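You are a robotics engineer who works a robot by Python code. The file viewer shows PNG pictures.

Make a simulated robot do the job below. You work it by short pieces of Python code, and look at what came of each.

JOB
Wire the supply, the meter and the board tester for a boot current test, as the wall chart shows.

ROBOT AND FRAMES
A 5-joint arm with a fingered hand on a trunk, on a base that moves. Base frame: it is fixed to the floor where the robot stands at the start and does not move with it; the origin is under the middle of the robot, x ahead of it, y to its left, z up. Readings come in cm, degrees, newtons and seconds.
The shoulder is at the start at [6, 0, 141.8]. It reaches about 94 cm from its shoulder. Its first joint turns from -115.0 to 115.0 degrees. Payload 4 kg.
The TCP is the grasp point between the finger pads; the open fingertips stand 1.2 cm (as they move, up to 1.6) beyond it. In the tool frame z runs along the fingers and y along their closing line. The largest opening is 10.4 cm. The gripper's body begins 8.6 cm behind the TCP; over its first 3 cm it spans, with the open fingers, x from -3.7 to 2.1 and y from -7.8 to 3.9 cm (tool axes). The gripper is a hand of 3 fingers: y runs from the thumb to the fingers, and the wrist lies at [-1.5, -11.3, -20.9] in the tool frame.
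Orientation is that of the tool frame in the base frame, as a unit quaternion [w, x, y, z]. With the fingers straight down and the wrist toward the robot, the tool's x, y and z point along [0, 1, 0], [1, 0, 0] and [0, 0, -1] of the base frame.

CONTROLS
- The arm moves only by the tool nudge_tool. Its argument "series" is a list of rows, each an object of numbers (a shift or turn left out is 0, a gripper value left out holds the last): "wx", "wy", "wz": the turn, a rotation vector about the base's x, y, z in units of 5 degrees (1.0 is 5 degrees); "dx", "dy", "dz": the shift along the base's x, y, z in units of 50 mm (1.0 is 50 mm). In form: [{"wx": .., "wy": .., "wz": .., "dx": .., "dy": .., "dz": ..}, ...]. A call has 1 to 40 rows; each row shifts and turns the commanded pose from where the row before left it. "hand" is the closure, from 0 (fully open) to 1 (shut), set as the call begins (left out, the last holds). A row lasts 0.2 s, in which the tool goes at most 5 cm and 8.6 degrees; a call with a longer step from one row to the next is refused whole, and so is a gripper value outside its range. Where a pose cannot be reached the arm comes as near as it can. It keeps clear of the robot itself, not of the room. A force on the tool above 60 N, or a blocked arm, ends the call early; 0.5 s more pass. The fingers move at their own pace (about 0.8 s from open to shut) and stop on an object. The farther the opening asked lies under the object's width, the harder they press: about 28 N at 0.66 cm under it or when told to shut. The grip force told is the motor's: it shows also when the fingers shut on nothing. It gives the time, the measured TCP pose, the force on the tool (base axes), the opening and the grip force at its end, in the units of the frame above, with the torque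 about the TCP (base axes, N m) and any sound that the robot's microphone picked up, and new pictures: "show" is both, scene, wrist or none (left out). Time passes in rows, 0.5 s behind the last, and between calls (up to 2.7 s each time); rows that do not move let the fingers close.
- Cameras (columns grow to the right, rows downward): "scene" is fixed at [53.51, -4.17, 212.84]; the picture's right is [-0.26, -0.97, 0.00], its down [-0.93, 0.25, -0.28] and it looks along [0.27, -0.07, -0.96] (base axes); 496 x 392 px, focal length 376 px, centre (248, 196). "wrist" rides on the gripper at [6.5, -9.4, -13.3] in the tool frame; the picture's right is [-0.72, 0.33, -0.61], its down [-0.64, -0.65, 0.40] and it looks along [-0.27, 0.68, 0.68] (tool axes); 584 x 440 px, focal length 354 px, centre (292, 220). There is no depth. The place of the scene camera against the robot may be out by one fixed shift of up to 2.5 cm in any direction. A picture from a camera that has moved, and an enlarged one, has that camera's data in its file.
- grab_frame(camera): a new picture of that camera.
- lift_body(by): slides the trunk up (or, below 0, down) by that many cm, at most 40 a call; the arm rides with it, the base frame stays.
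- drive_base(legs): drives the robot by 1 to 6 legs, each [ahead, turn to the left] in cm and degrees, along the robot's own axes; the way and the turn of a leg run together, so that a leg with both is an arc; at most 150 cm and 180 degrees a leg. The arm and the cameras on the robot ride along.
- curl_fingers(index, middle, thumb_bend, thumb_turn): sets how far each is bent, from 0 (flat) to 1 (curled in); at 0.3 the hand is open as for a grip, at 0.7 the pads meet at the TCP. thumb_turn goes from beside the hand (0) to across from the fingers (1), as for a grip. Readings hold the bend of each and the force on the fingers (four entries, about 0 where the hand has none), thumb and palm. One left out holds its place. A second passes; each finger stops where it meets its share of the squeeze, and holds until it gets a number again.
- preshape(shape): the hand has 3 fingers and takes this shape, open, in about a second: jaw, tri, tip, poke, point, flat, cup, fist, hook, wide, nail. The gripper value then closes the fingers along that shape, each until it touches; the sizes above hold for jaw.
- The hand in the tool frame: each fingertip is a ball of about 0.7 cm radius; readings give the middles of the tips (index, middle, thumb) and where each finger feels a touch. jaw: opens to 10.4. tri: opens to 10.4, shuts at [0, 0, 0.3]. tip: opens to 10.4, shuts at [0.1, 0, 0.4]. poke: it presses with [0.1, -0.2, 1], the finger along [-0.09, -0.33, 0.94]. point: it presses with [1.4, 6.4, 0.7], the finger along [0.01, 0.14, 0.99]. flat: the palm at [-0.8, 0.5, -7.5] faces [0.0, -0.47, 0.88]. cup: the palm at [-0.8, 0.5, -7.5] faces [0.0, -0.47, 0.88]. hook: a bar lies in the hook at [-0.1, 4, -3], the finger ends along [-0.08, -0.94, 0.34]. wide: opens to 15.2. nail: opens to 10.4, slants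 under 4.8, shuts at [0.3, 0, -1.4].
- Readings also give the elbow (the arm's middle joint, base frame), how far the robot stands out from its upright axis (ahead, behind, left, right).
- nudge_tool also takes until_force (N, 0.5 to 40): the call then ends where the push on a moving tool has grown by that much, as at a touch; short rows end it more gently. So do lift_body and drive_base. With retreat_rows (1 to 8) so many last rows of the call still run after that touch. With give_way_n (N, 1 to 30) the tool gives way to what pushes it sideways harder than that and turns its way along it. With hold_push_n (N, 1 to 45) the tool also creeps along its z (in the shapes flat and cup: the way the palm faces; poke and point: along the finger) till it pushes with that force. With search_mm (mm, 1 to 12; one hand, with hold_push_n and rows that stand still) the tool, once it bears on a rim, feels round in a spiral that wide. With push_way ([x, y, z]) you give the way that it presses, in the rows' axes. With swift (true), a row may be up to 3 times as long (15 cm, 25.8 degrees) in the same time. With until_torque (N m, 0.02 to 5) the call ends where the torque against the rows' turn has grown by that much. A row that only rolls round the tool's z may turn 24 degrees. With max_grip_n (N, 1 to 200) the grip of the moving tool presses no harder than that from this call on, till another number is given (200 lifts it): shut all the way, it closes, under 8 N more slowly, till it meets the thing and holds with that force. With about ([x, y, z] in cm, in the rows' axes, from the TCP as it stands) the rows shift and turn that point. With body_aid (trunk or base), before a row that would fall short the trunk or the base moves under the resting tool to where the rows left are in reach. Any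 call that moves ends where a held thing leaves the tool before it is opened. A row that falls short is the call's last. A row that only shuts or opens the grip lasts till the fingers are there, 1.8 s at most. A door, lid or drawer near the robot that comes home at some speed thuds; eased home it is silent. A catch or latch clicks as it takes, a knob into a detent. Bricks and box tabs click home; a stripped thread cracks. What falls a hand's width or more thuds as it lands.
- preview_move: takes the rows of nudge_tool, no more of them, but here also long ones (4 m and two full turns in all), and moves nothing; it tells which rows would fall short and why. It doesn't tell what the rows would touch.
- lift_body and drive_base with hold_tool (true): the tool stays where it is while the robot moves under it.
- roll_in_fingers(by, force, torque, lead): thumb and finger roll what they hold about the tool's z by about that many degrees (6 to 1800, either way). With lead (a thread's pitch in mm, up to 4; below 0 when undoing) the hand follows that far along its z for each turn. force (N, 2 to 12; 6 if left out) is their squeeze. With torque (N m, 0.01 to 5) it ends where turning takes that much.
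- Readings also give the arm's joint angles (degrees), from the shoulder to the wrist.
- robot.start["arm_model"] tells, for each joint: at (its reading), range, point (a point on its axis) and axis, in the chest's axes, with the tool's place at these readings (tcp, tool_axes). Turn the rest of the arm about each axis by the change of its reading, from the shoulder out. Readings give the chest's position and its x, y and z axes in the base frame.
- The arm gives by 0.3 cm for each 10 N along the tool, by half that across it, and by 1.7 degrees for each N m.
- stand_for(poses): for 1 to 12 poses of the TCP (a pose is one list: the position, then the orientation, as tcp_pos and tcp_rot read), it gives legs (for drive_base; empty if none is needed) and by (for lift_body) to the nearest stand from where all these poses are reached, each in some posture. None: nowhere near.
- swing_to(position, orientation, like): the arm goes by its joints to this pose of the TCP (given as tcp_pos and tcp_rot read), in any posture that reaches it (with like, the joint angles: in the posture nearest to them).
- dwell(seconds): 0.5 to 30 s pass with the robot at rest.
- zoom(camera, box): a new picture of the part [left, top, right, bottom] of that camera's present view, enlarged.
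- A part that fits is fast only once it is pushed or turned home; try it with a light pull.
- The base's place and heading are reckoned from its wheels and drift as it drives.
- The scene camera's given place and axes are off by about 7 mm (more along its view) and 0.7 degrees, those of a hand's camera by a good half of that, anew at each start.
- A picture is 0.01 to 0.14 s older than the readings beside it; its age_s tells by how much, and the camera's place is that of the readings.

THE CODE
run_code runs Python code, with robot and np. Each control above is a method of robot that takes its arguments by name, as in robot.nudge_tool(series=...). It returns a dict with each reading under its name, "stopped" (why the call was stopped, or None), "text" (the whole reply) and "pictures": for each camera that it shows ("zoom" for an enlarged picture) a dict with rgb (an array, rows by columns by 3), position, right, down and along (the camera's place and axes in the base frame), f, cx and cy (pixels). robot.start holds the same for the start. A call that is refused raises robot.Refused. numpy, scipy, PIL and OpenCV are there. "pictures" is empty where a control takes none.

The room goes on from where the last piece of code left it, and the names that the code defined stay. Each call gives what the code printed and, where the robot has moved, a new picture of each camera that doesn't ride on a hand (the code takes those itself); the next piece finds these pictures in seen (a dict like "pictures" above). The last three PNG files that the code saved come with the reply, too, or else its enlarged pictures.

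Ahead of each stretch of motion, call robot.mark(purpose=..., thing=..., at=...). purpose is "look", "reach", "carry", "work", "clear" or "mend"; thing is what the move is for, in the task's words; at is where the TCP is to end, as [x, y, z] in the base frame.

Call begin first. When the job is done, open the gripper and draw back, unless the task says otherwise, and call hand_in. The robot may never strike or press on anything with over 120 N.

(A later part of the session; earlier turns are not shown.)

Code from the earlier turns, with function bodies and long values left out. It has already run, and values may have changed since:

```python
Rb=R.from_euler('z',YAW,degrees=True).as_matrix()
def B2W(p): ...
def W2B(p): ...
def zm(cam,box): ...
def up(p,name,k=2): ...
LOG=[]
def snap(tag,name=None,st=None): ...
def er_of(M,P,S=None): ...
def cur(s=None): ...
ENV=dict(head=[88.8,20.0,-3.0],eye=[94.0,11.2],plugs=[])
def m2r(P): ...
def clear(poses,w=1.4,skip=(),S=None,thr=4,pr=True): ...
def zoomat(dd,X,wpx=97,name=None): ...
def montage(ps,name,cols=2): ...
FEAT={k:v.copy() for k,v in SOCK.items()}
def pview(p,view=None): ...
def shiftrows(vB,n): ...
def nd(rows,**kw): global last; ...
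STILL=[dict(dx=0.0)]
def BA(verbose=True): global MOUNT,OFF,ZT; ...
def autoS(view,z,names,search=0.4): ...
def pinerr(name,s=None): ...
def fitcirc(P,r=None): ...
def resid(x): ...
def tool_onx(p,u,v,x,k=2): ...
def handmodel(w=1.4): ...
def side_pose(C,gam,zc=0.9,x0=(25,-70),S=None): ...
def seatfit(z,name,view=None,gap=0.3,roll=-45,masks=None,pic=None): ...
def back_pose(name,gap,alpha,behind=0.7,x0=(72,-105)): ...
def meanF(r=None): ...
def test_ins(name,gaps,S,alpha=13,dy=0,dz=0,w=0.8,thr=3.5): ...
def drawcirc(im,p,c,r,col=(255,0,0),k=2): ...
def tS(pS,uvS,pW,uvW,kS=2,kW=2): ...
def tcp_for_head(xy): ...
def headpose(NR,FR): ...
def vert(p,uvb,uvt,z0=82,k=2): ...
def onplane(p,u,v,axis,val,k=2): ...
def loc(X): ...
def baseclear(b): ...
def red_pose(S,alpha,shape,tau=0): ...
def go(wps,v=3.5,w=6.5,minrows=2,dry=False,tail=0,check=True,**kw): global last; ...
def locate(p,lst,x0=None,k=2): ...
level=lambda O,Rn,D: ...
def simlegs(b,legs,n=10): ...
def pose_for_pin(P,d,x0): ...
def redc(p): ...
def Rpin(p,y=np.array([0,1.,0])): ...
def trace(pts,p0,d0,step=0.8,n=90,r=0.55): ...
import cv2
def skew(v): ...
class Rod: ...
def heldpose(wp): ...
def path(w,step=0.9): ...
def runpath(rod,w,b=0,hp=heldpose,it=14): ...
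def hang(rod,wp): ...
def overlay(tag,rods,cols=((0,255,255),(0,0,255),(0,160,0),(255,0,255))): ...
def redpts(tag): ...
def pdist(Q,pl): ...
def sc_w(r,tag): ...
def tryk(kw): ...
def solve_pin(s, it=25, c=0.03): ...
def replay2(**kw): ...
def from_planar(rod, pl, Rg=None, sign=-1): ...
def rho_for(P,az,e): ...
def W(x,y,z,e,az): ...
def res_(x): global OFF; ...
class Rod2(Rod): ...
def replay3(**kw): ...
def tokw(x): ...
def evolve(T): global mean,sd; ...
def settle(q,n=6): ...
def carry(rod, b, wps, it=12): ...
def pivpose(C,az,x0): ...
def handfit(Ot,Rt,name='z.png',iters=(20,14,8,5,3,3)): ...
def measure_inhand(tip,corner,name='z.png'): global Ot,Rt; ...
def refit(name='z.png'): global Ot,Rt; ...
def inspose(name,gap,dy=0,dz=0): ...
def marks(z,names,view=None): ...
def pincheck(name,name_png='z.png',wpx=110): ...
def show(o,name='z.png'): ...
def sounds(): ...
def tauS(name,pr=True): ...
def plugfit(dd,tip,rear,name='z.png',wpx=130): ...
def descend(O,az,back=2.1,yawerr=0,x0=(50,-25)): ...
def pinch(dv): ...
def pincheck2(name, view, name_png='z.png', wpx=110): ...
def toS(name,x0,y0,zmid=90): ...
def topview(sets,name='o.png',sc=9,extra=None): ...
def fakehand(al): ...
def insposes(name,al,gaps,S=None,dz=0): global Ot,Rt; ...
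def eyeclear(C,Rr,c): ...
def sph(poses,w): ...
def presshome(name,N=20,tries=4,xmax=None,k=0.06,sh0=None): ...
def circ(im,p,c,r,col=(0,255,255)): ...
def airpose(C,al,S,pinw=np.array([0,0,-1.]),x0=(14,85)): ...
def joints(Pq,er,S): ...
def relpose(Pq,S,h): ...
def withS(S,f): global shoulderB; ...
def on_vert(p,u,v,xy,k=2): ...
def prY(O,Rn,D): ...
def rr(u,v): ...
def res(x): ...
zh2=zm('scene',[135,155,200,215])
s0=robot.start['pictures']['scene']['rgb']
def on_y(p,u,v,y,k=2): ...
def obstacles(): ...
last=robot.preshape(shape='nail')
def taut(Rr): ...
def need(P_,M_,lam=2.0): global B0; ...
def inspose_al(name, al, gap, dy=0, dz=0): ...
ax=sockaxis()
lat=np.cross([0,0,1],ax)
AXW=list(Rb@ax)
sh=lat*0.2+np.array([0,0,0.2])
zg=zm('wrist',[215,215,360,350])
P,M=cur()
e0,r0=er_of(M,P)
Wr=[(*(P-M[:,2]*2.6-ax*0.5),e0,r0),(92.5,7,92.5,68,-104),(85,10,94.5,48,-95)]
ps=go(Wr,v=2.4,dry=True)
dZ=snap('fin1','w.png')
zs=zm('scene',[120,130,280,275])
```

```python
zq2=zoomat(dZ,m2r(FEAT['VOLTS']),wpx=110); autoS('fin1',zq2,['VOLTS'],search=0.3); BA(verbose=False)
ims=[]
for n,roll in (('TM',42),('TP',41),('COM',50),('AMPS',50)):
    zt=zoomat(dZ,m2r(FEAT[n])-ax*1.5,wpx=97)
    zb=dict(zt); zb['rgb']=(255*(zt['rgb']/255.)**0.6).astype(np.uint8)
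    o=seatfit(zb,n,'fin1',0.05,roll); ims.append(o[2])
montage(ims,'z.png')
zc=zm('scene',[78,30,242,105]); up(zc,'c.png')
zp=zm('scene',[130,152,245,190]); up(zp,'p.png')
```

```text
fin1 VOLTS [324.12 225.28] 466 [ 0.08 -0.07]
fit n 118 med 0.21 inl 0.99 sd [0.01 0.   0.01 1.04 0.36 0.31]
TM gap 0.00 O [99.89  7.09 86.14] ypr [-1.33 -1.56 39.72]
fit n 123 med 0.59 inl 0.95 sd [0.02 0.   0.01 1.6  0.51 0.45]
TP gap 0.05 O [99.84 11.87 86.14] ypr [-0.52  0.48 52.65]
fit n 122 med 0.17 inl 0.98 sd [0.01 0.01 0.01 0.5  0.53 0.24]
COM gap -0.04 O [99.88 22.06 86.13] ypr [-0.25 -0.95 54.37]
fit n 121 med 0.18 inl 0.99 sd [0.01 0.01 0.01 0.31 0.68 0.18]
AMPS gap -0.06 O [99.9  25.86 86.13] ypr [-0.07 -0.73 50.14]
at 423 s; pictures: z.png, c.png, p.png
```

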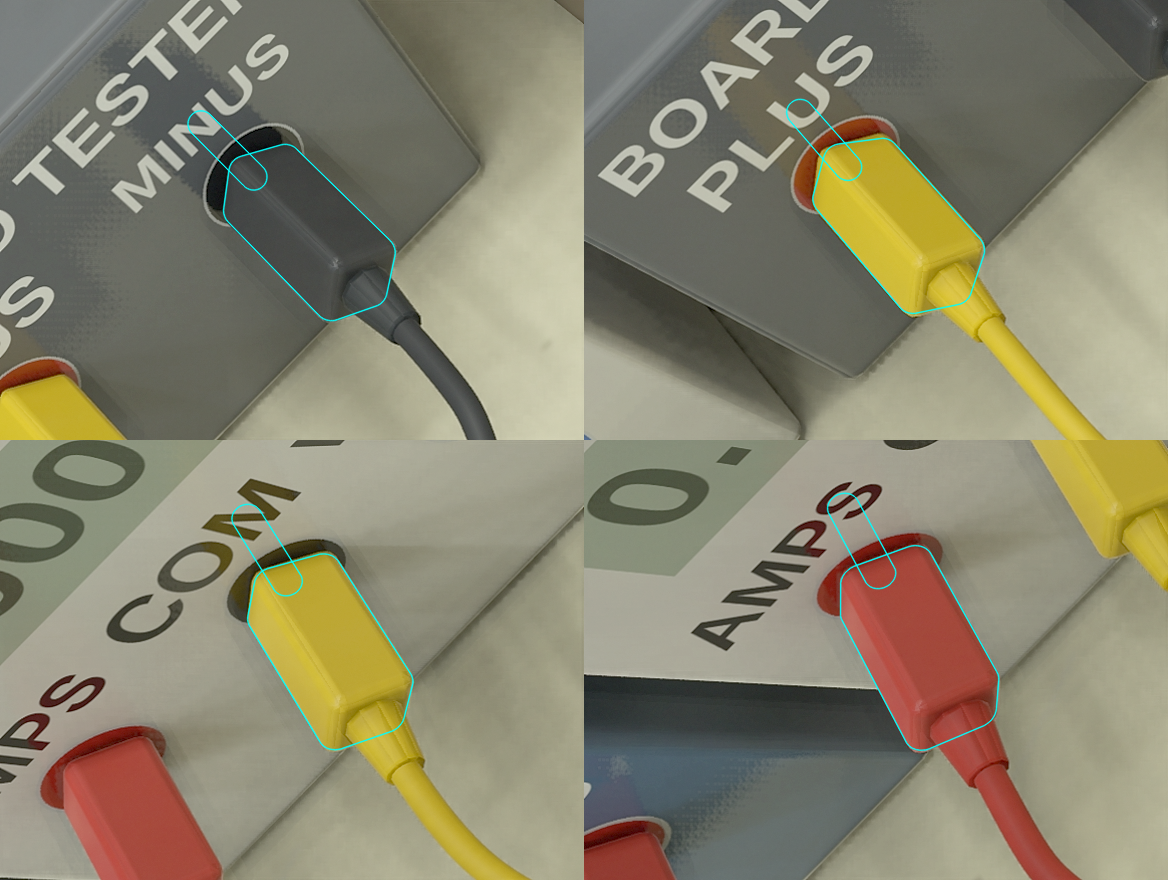

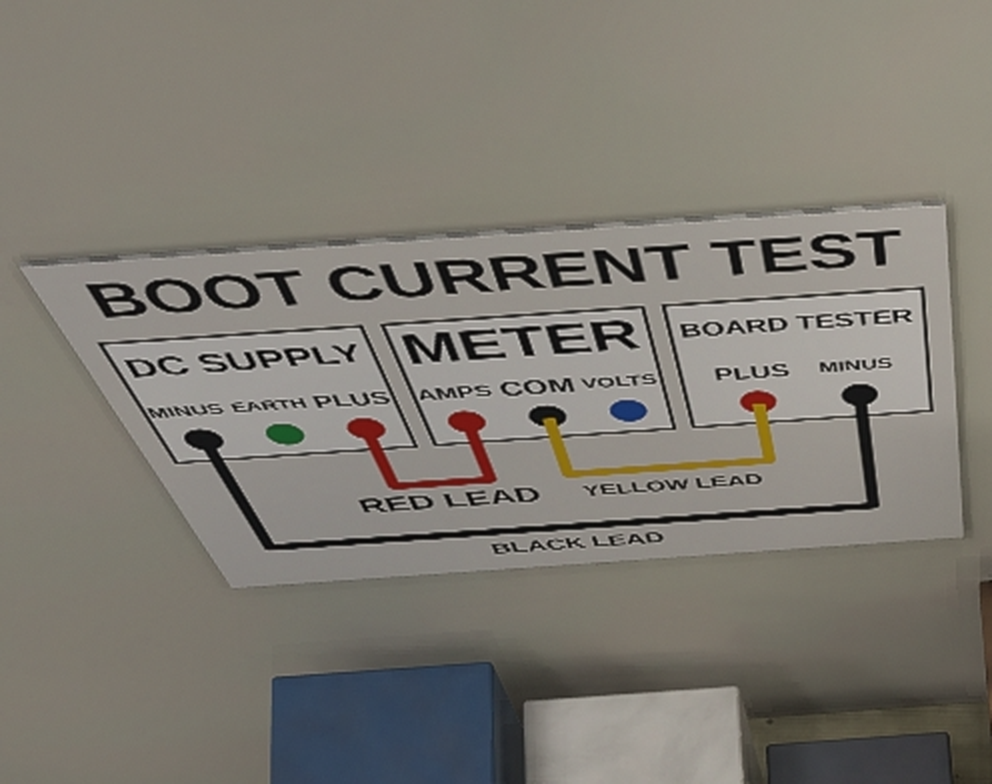

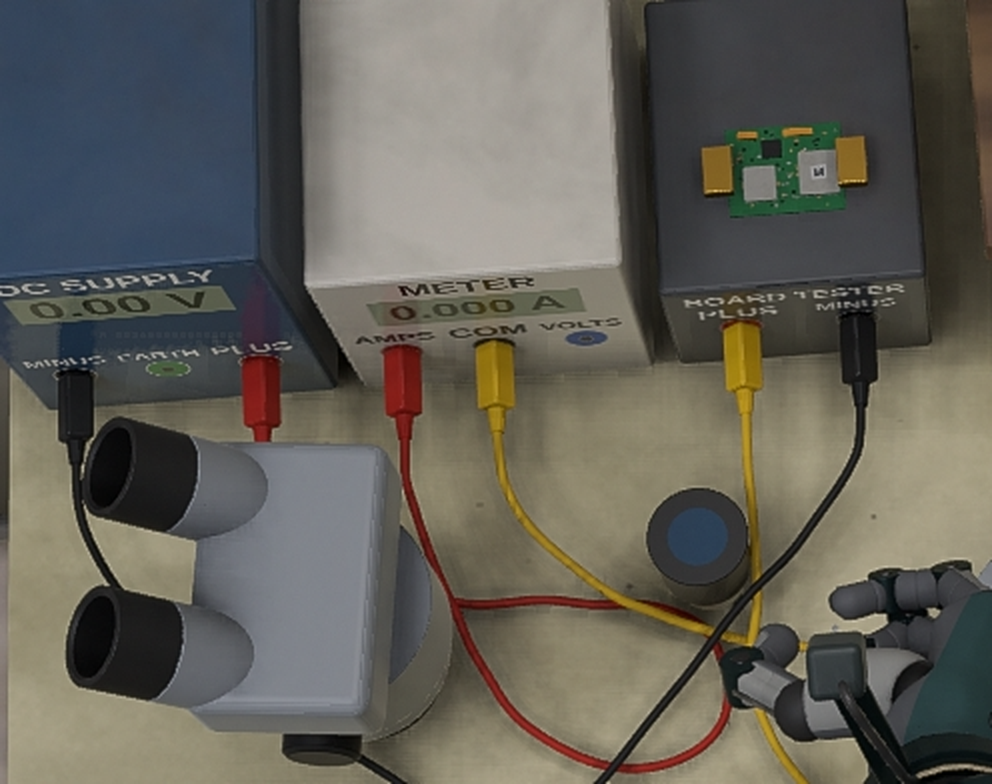

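```python
zh3=zm('scene',[135,155,200,215]); montage([zh2,zh3],'p.png')
L={d['tag']:d for d in LOG}
for k in ('y4','e_a','e_b','e_c','e_d'):
    d=L[k]; P_=W2B(d['pos']); M_=Rb.T@d['rot']; print(k,P_.round(2),'y az %.0f'%np.degrees(np.arctan2(M_[1,1],M_[0,1])),M_[:,2].round(2))
montage([L[k]['pic'] for k in ('e_a','e_b','e_c','e_d')],'e.png')
ze=zoomat(dZ,m2r([91.2,14.5,87.8]),wpx=97); im=np.ascontiguousarray(ze['rgb']).copy(); circ(im,pview(ze,'fin1'),m2r([91.2,14.5,87.8]),2.0); show(im,'z.png')
```

```text
y4 [91.31 10.68 91.85] y az 3 [-0.01  0.08 -1.  ]
e_a [92.48 10.86 90.34] y az 3 [-0.01  0.09 -1.  ]
e_b [92.5  10.9  85.69] y az 3 [-0.01  0.09 -1.  ]
e_c [90.68 14.54 85.77] y az 7 [-0.01  0.08 -1.  ]
e_d [89.51 14.49 92.25] y az 8 [-0.01  0.08 -1.  ]
at 423 s; pictures: p.png, e.png, z.png
```

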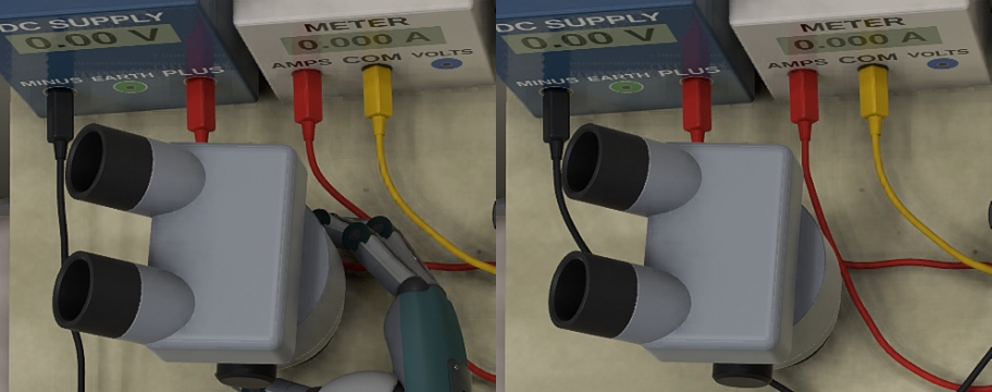

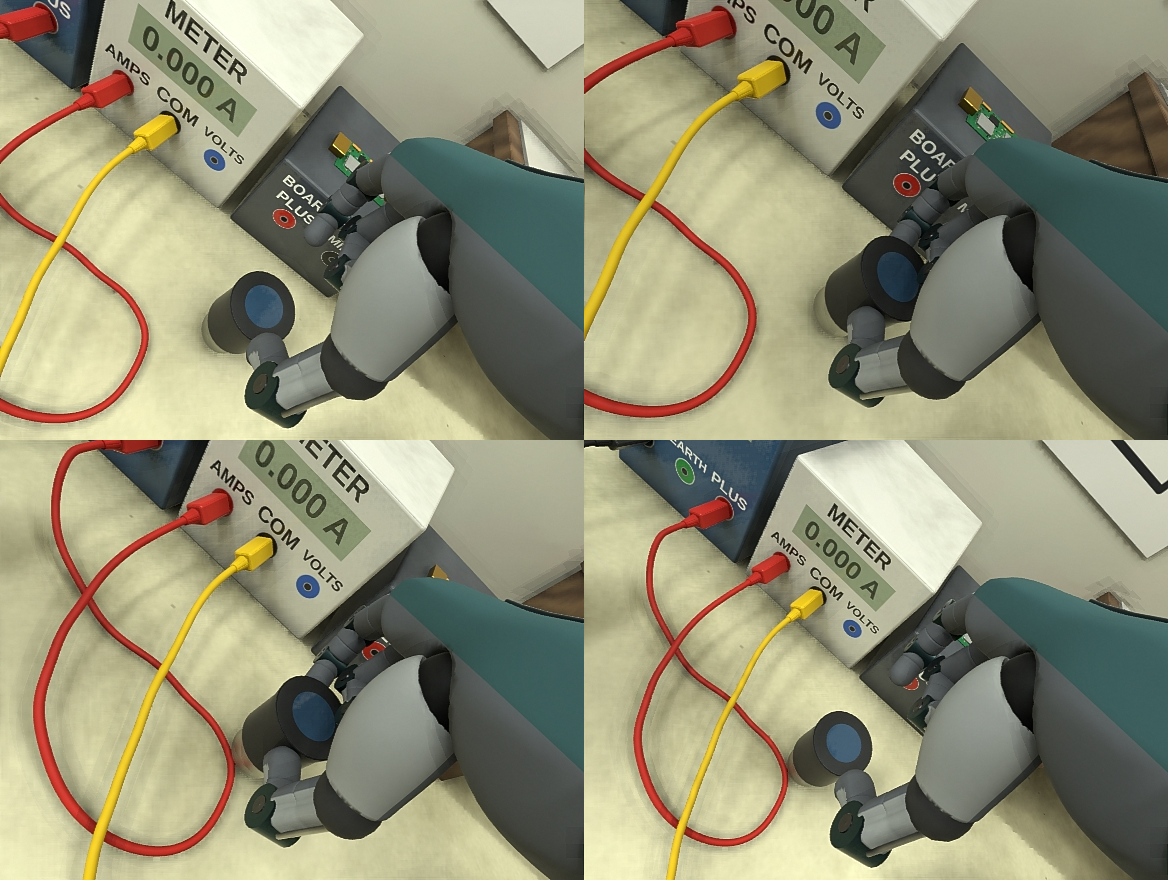

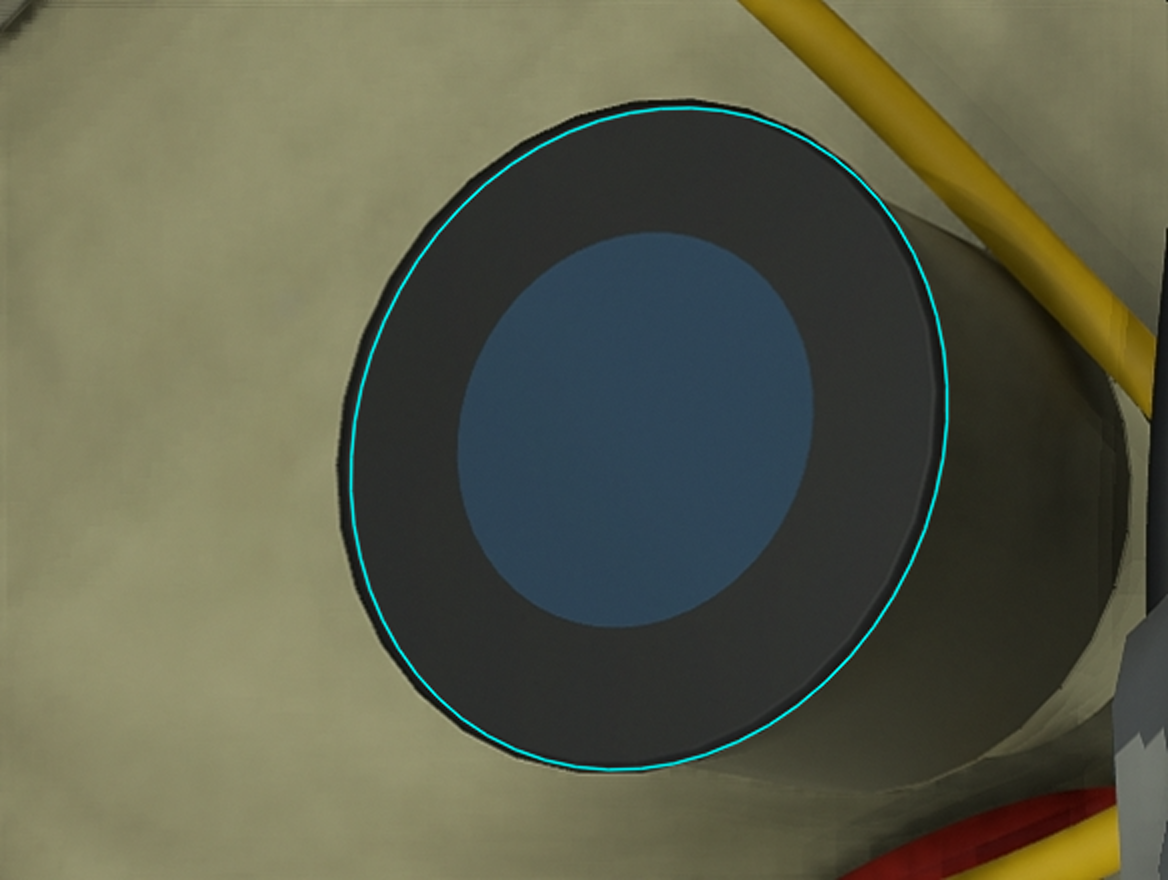

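```python
Wf=[(76,8.5,95,38,-88),(64,6,92.5,27,-80)]
ps=go(Wf,v=3,dry=True); clear(ps,10.4,thr=8); clear(ps[-1:],10.4,thr=25)
robot.mark(purpose='clear',thing='finished wiring',at=list(B2W(np.array(Wf[-1][:3]))))
go(Wf,v=3,hand=0.0)
dZ2=snap('fin2','w.png')
s1=robot.grab_frame(camera='scene')['pictures']['scene']['rgb']
montage([cv2.resize(s0[40:392,90:496],None,fx=1.6,fy=1.6,interpolation=cv2.INTER_CUBIC),cv2.resize(s1[40:392,90:496],None,fx=1.6,fy=1.6,interpolation=cv2.INTER_CUBIC)],'z.png')
zs=zm('scene',[120,130,310,280]); up(zs,'s.png')
```

```text
10 every row is in reach
clear {'holder': (4.2, 'index', 0), 'eye': (7.0, 'index', 0)} n 10
clear {'table': (8.9, 'index', 0), 'holder': (14.6, 'index', 0), 'eye': (22.2, 'index', 0)} n 1
t 425.8 stop None P [67.53  6.8  93.73] er [ 30.  -81.8] F [-0.68  0.38  0.8 ] T [0.04 0.02 0.02] w 9.22 g 0.1 q [3.8, 69.7, 0.0, 139.7, 0.0, -89.4, 81.9] Sz 129.03
   err [3.53 0.8  1.23] [ 1.07  3.25 -0.55]
    finger forces: [0.0, 0.0, 0.0, 0.0, 0.0, 0.0] | out of reach, approached as far as the arm can: row 8 (row 8: the arm can't take that pose from this posture; short by 1.0 cm and 1.0 degrees) | joints allow a turn about the tool's z of: [30.0, 0.0]
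at 427 s; pictures: scene, w.png, z.png, s.png
```

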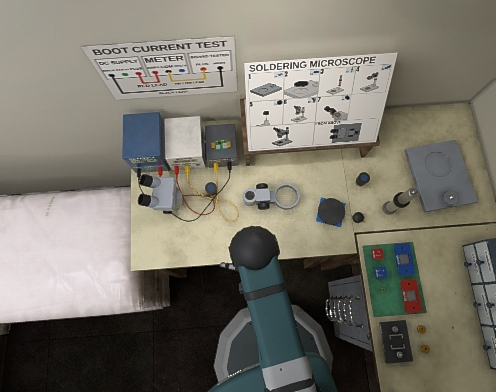

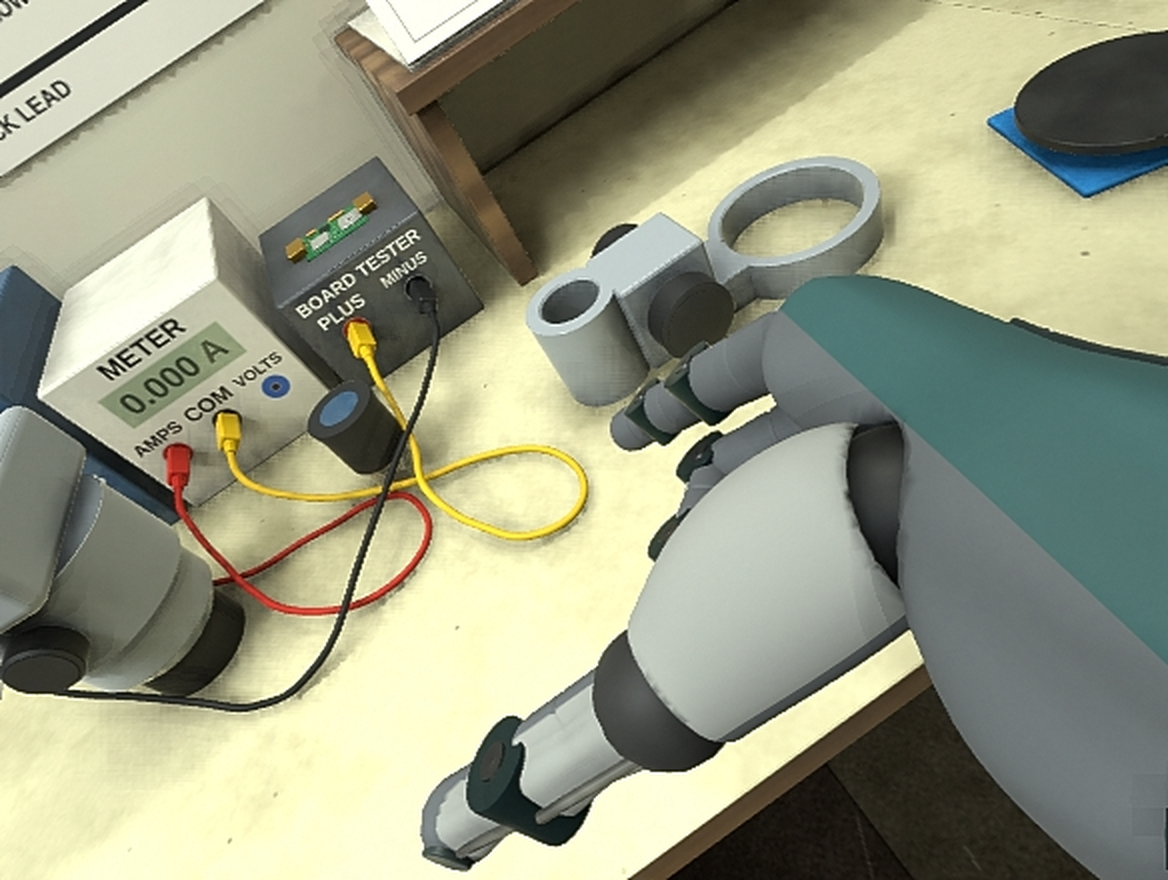

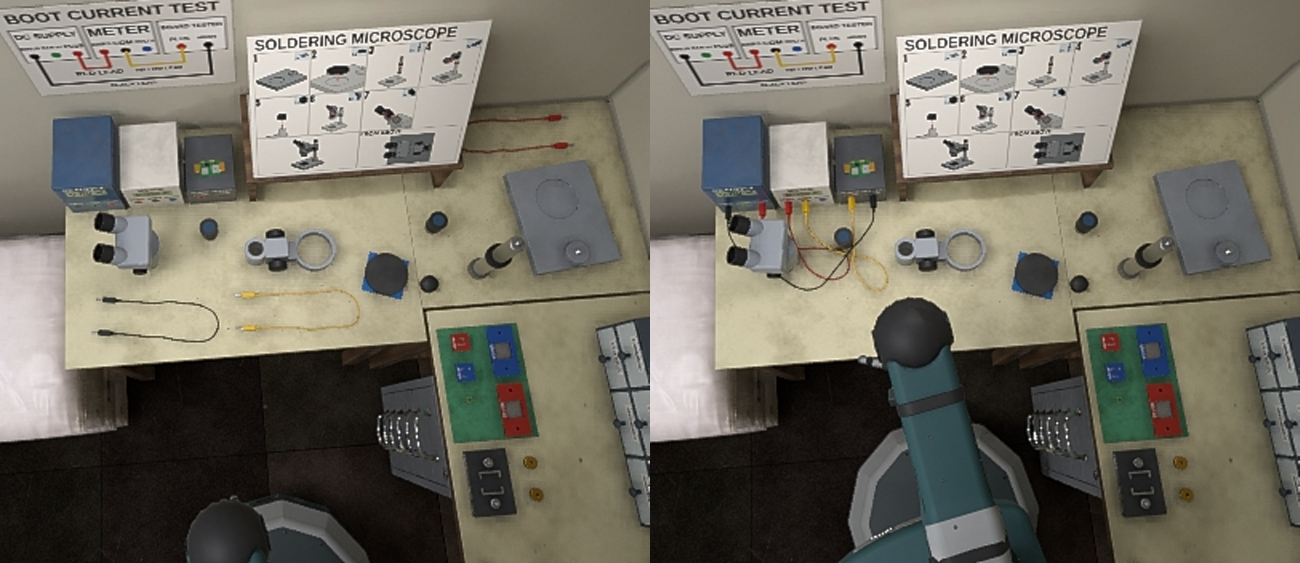

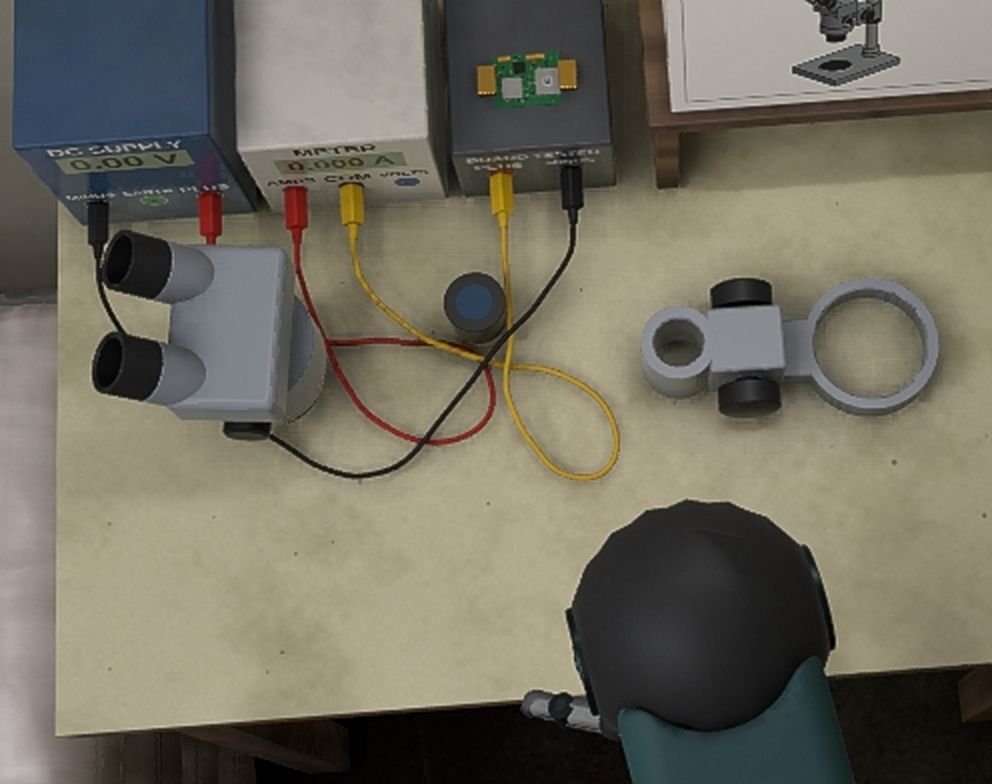

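```python
a=cv2.GaussianBlur(s0.astype(np.float32),(0,0),1); b=cv2.GaussianBlur(s1.astype(np.float32),(0,0),1)
b*=np.median(a/np.maximum(b,1),axis=(0,1)); d=np.abs(a-b).max(2)
show(np.clip(np.repeat(d[...,None],3,2)*5,0,255).astype(np.uint8),'z.png')
print('head offset',np.hypot(ENV['head'][0]-88.55,ENV['head'][1]-25.35).round(1),'turn',ENV['head'][2]+2,'eyepiece offset',np.hypot(91.2-93.05,14.5-11.15).round(1))
clear([cur()],9.3,thr=25)
```

```text
head offset 3.3 turn -3.5 eyepiece offset 3.8
clear {'table': (9.9, 'index', 0), 'holder': (12.9, 'index', 0), 'stage': (24.2, 'body', 0), 'eye': (19.3, 'index', 0), 'head': (22.7, 'thumb', 0), 'plug7.6': (24.1, 'index', 0), 'knob': (24.1, 'thumb', 0)} n 1
at 427 s; pictures: z.png
```

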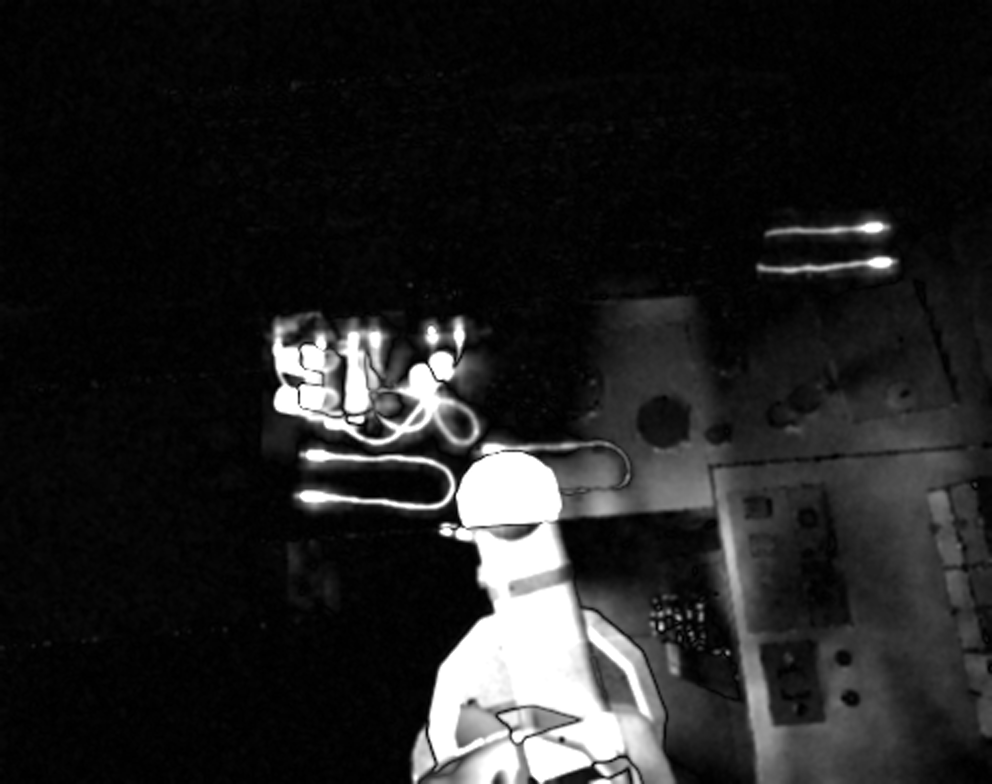

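Request:
hand_in()

```text
Handed in.
```

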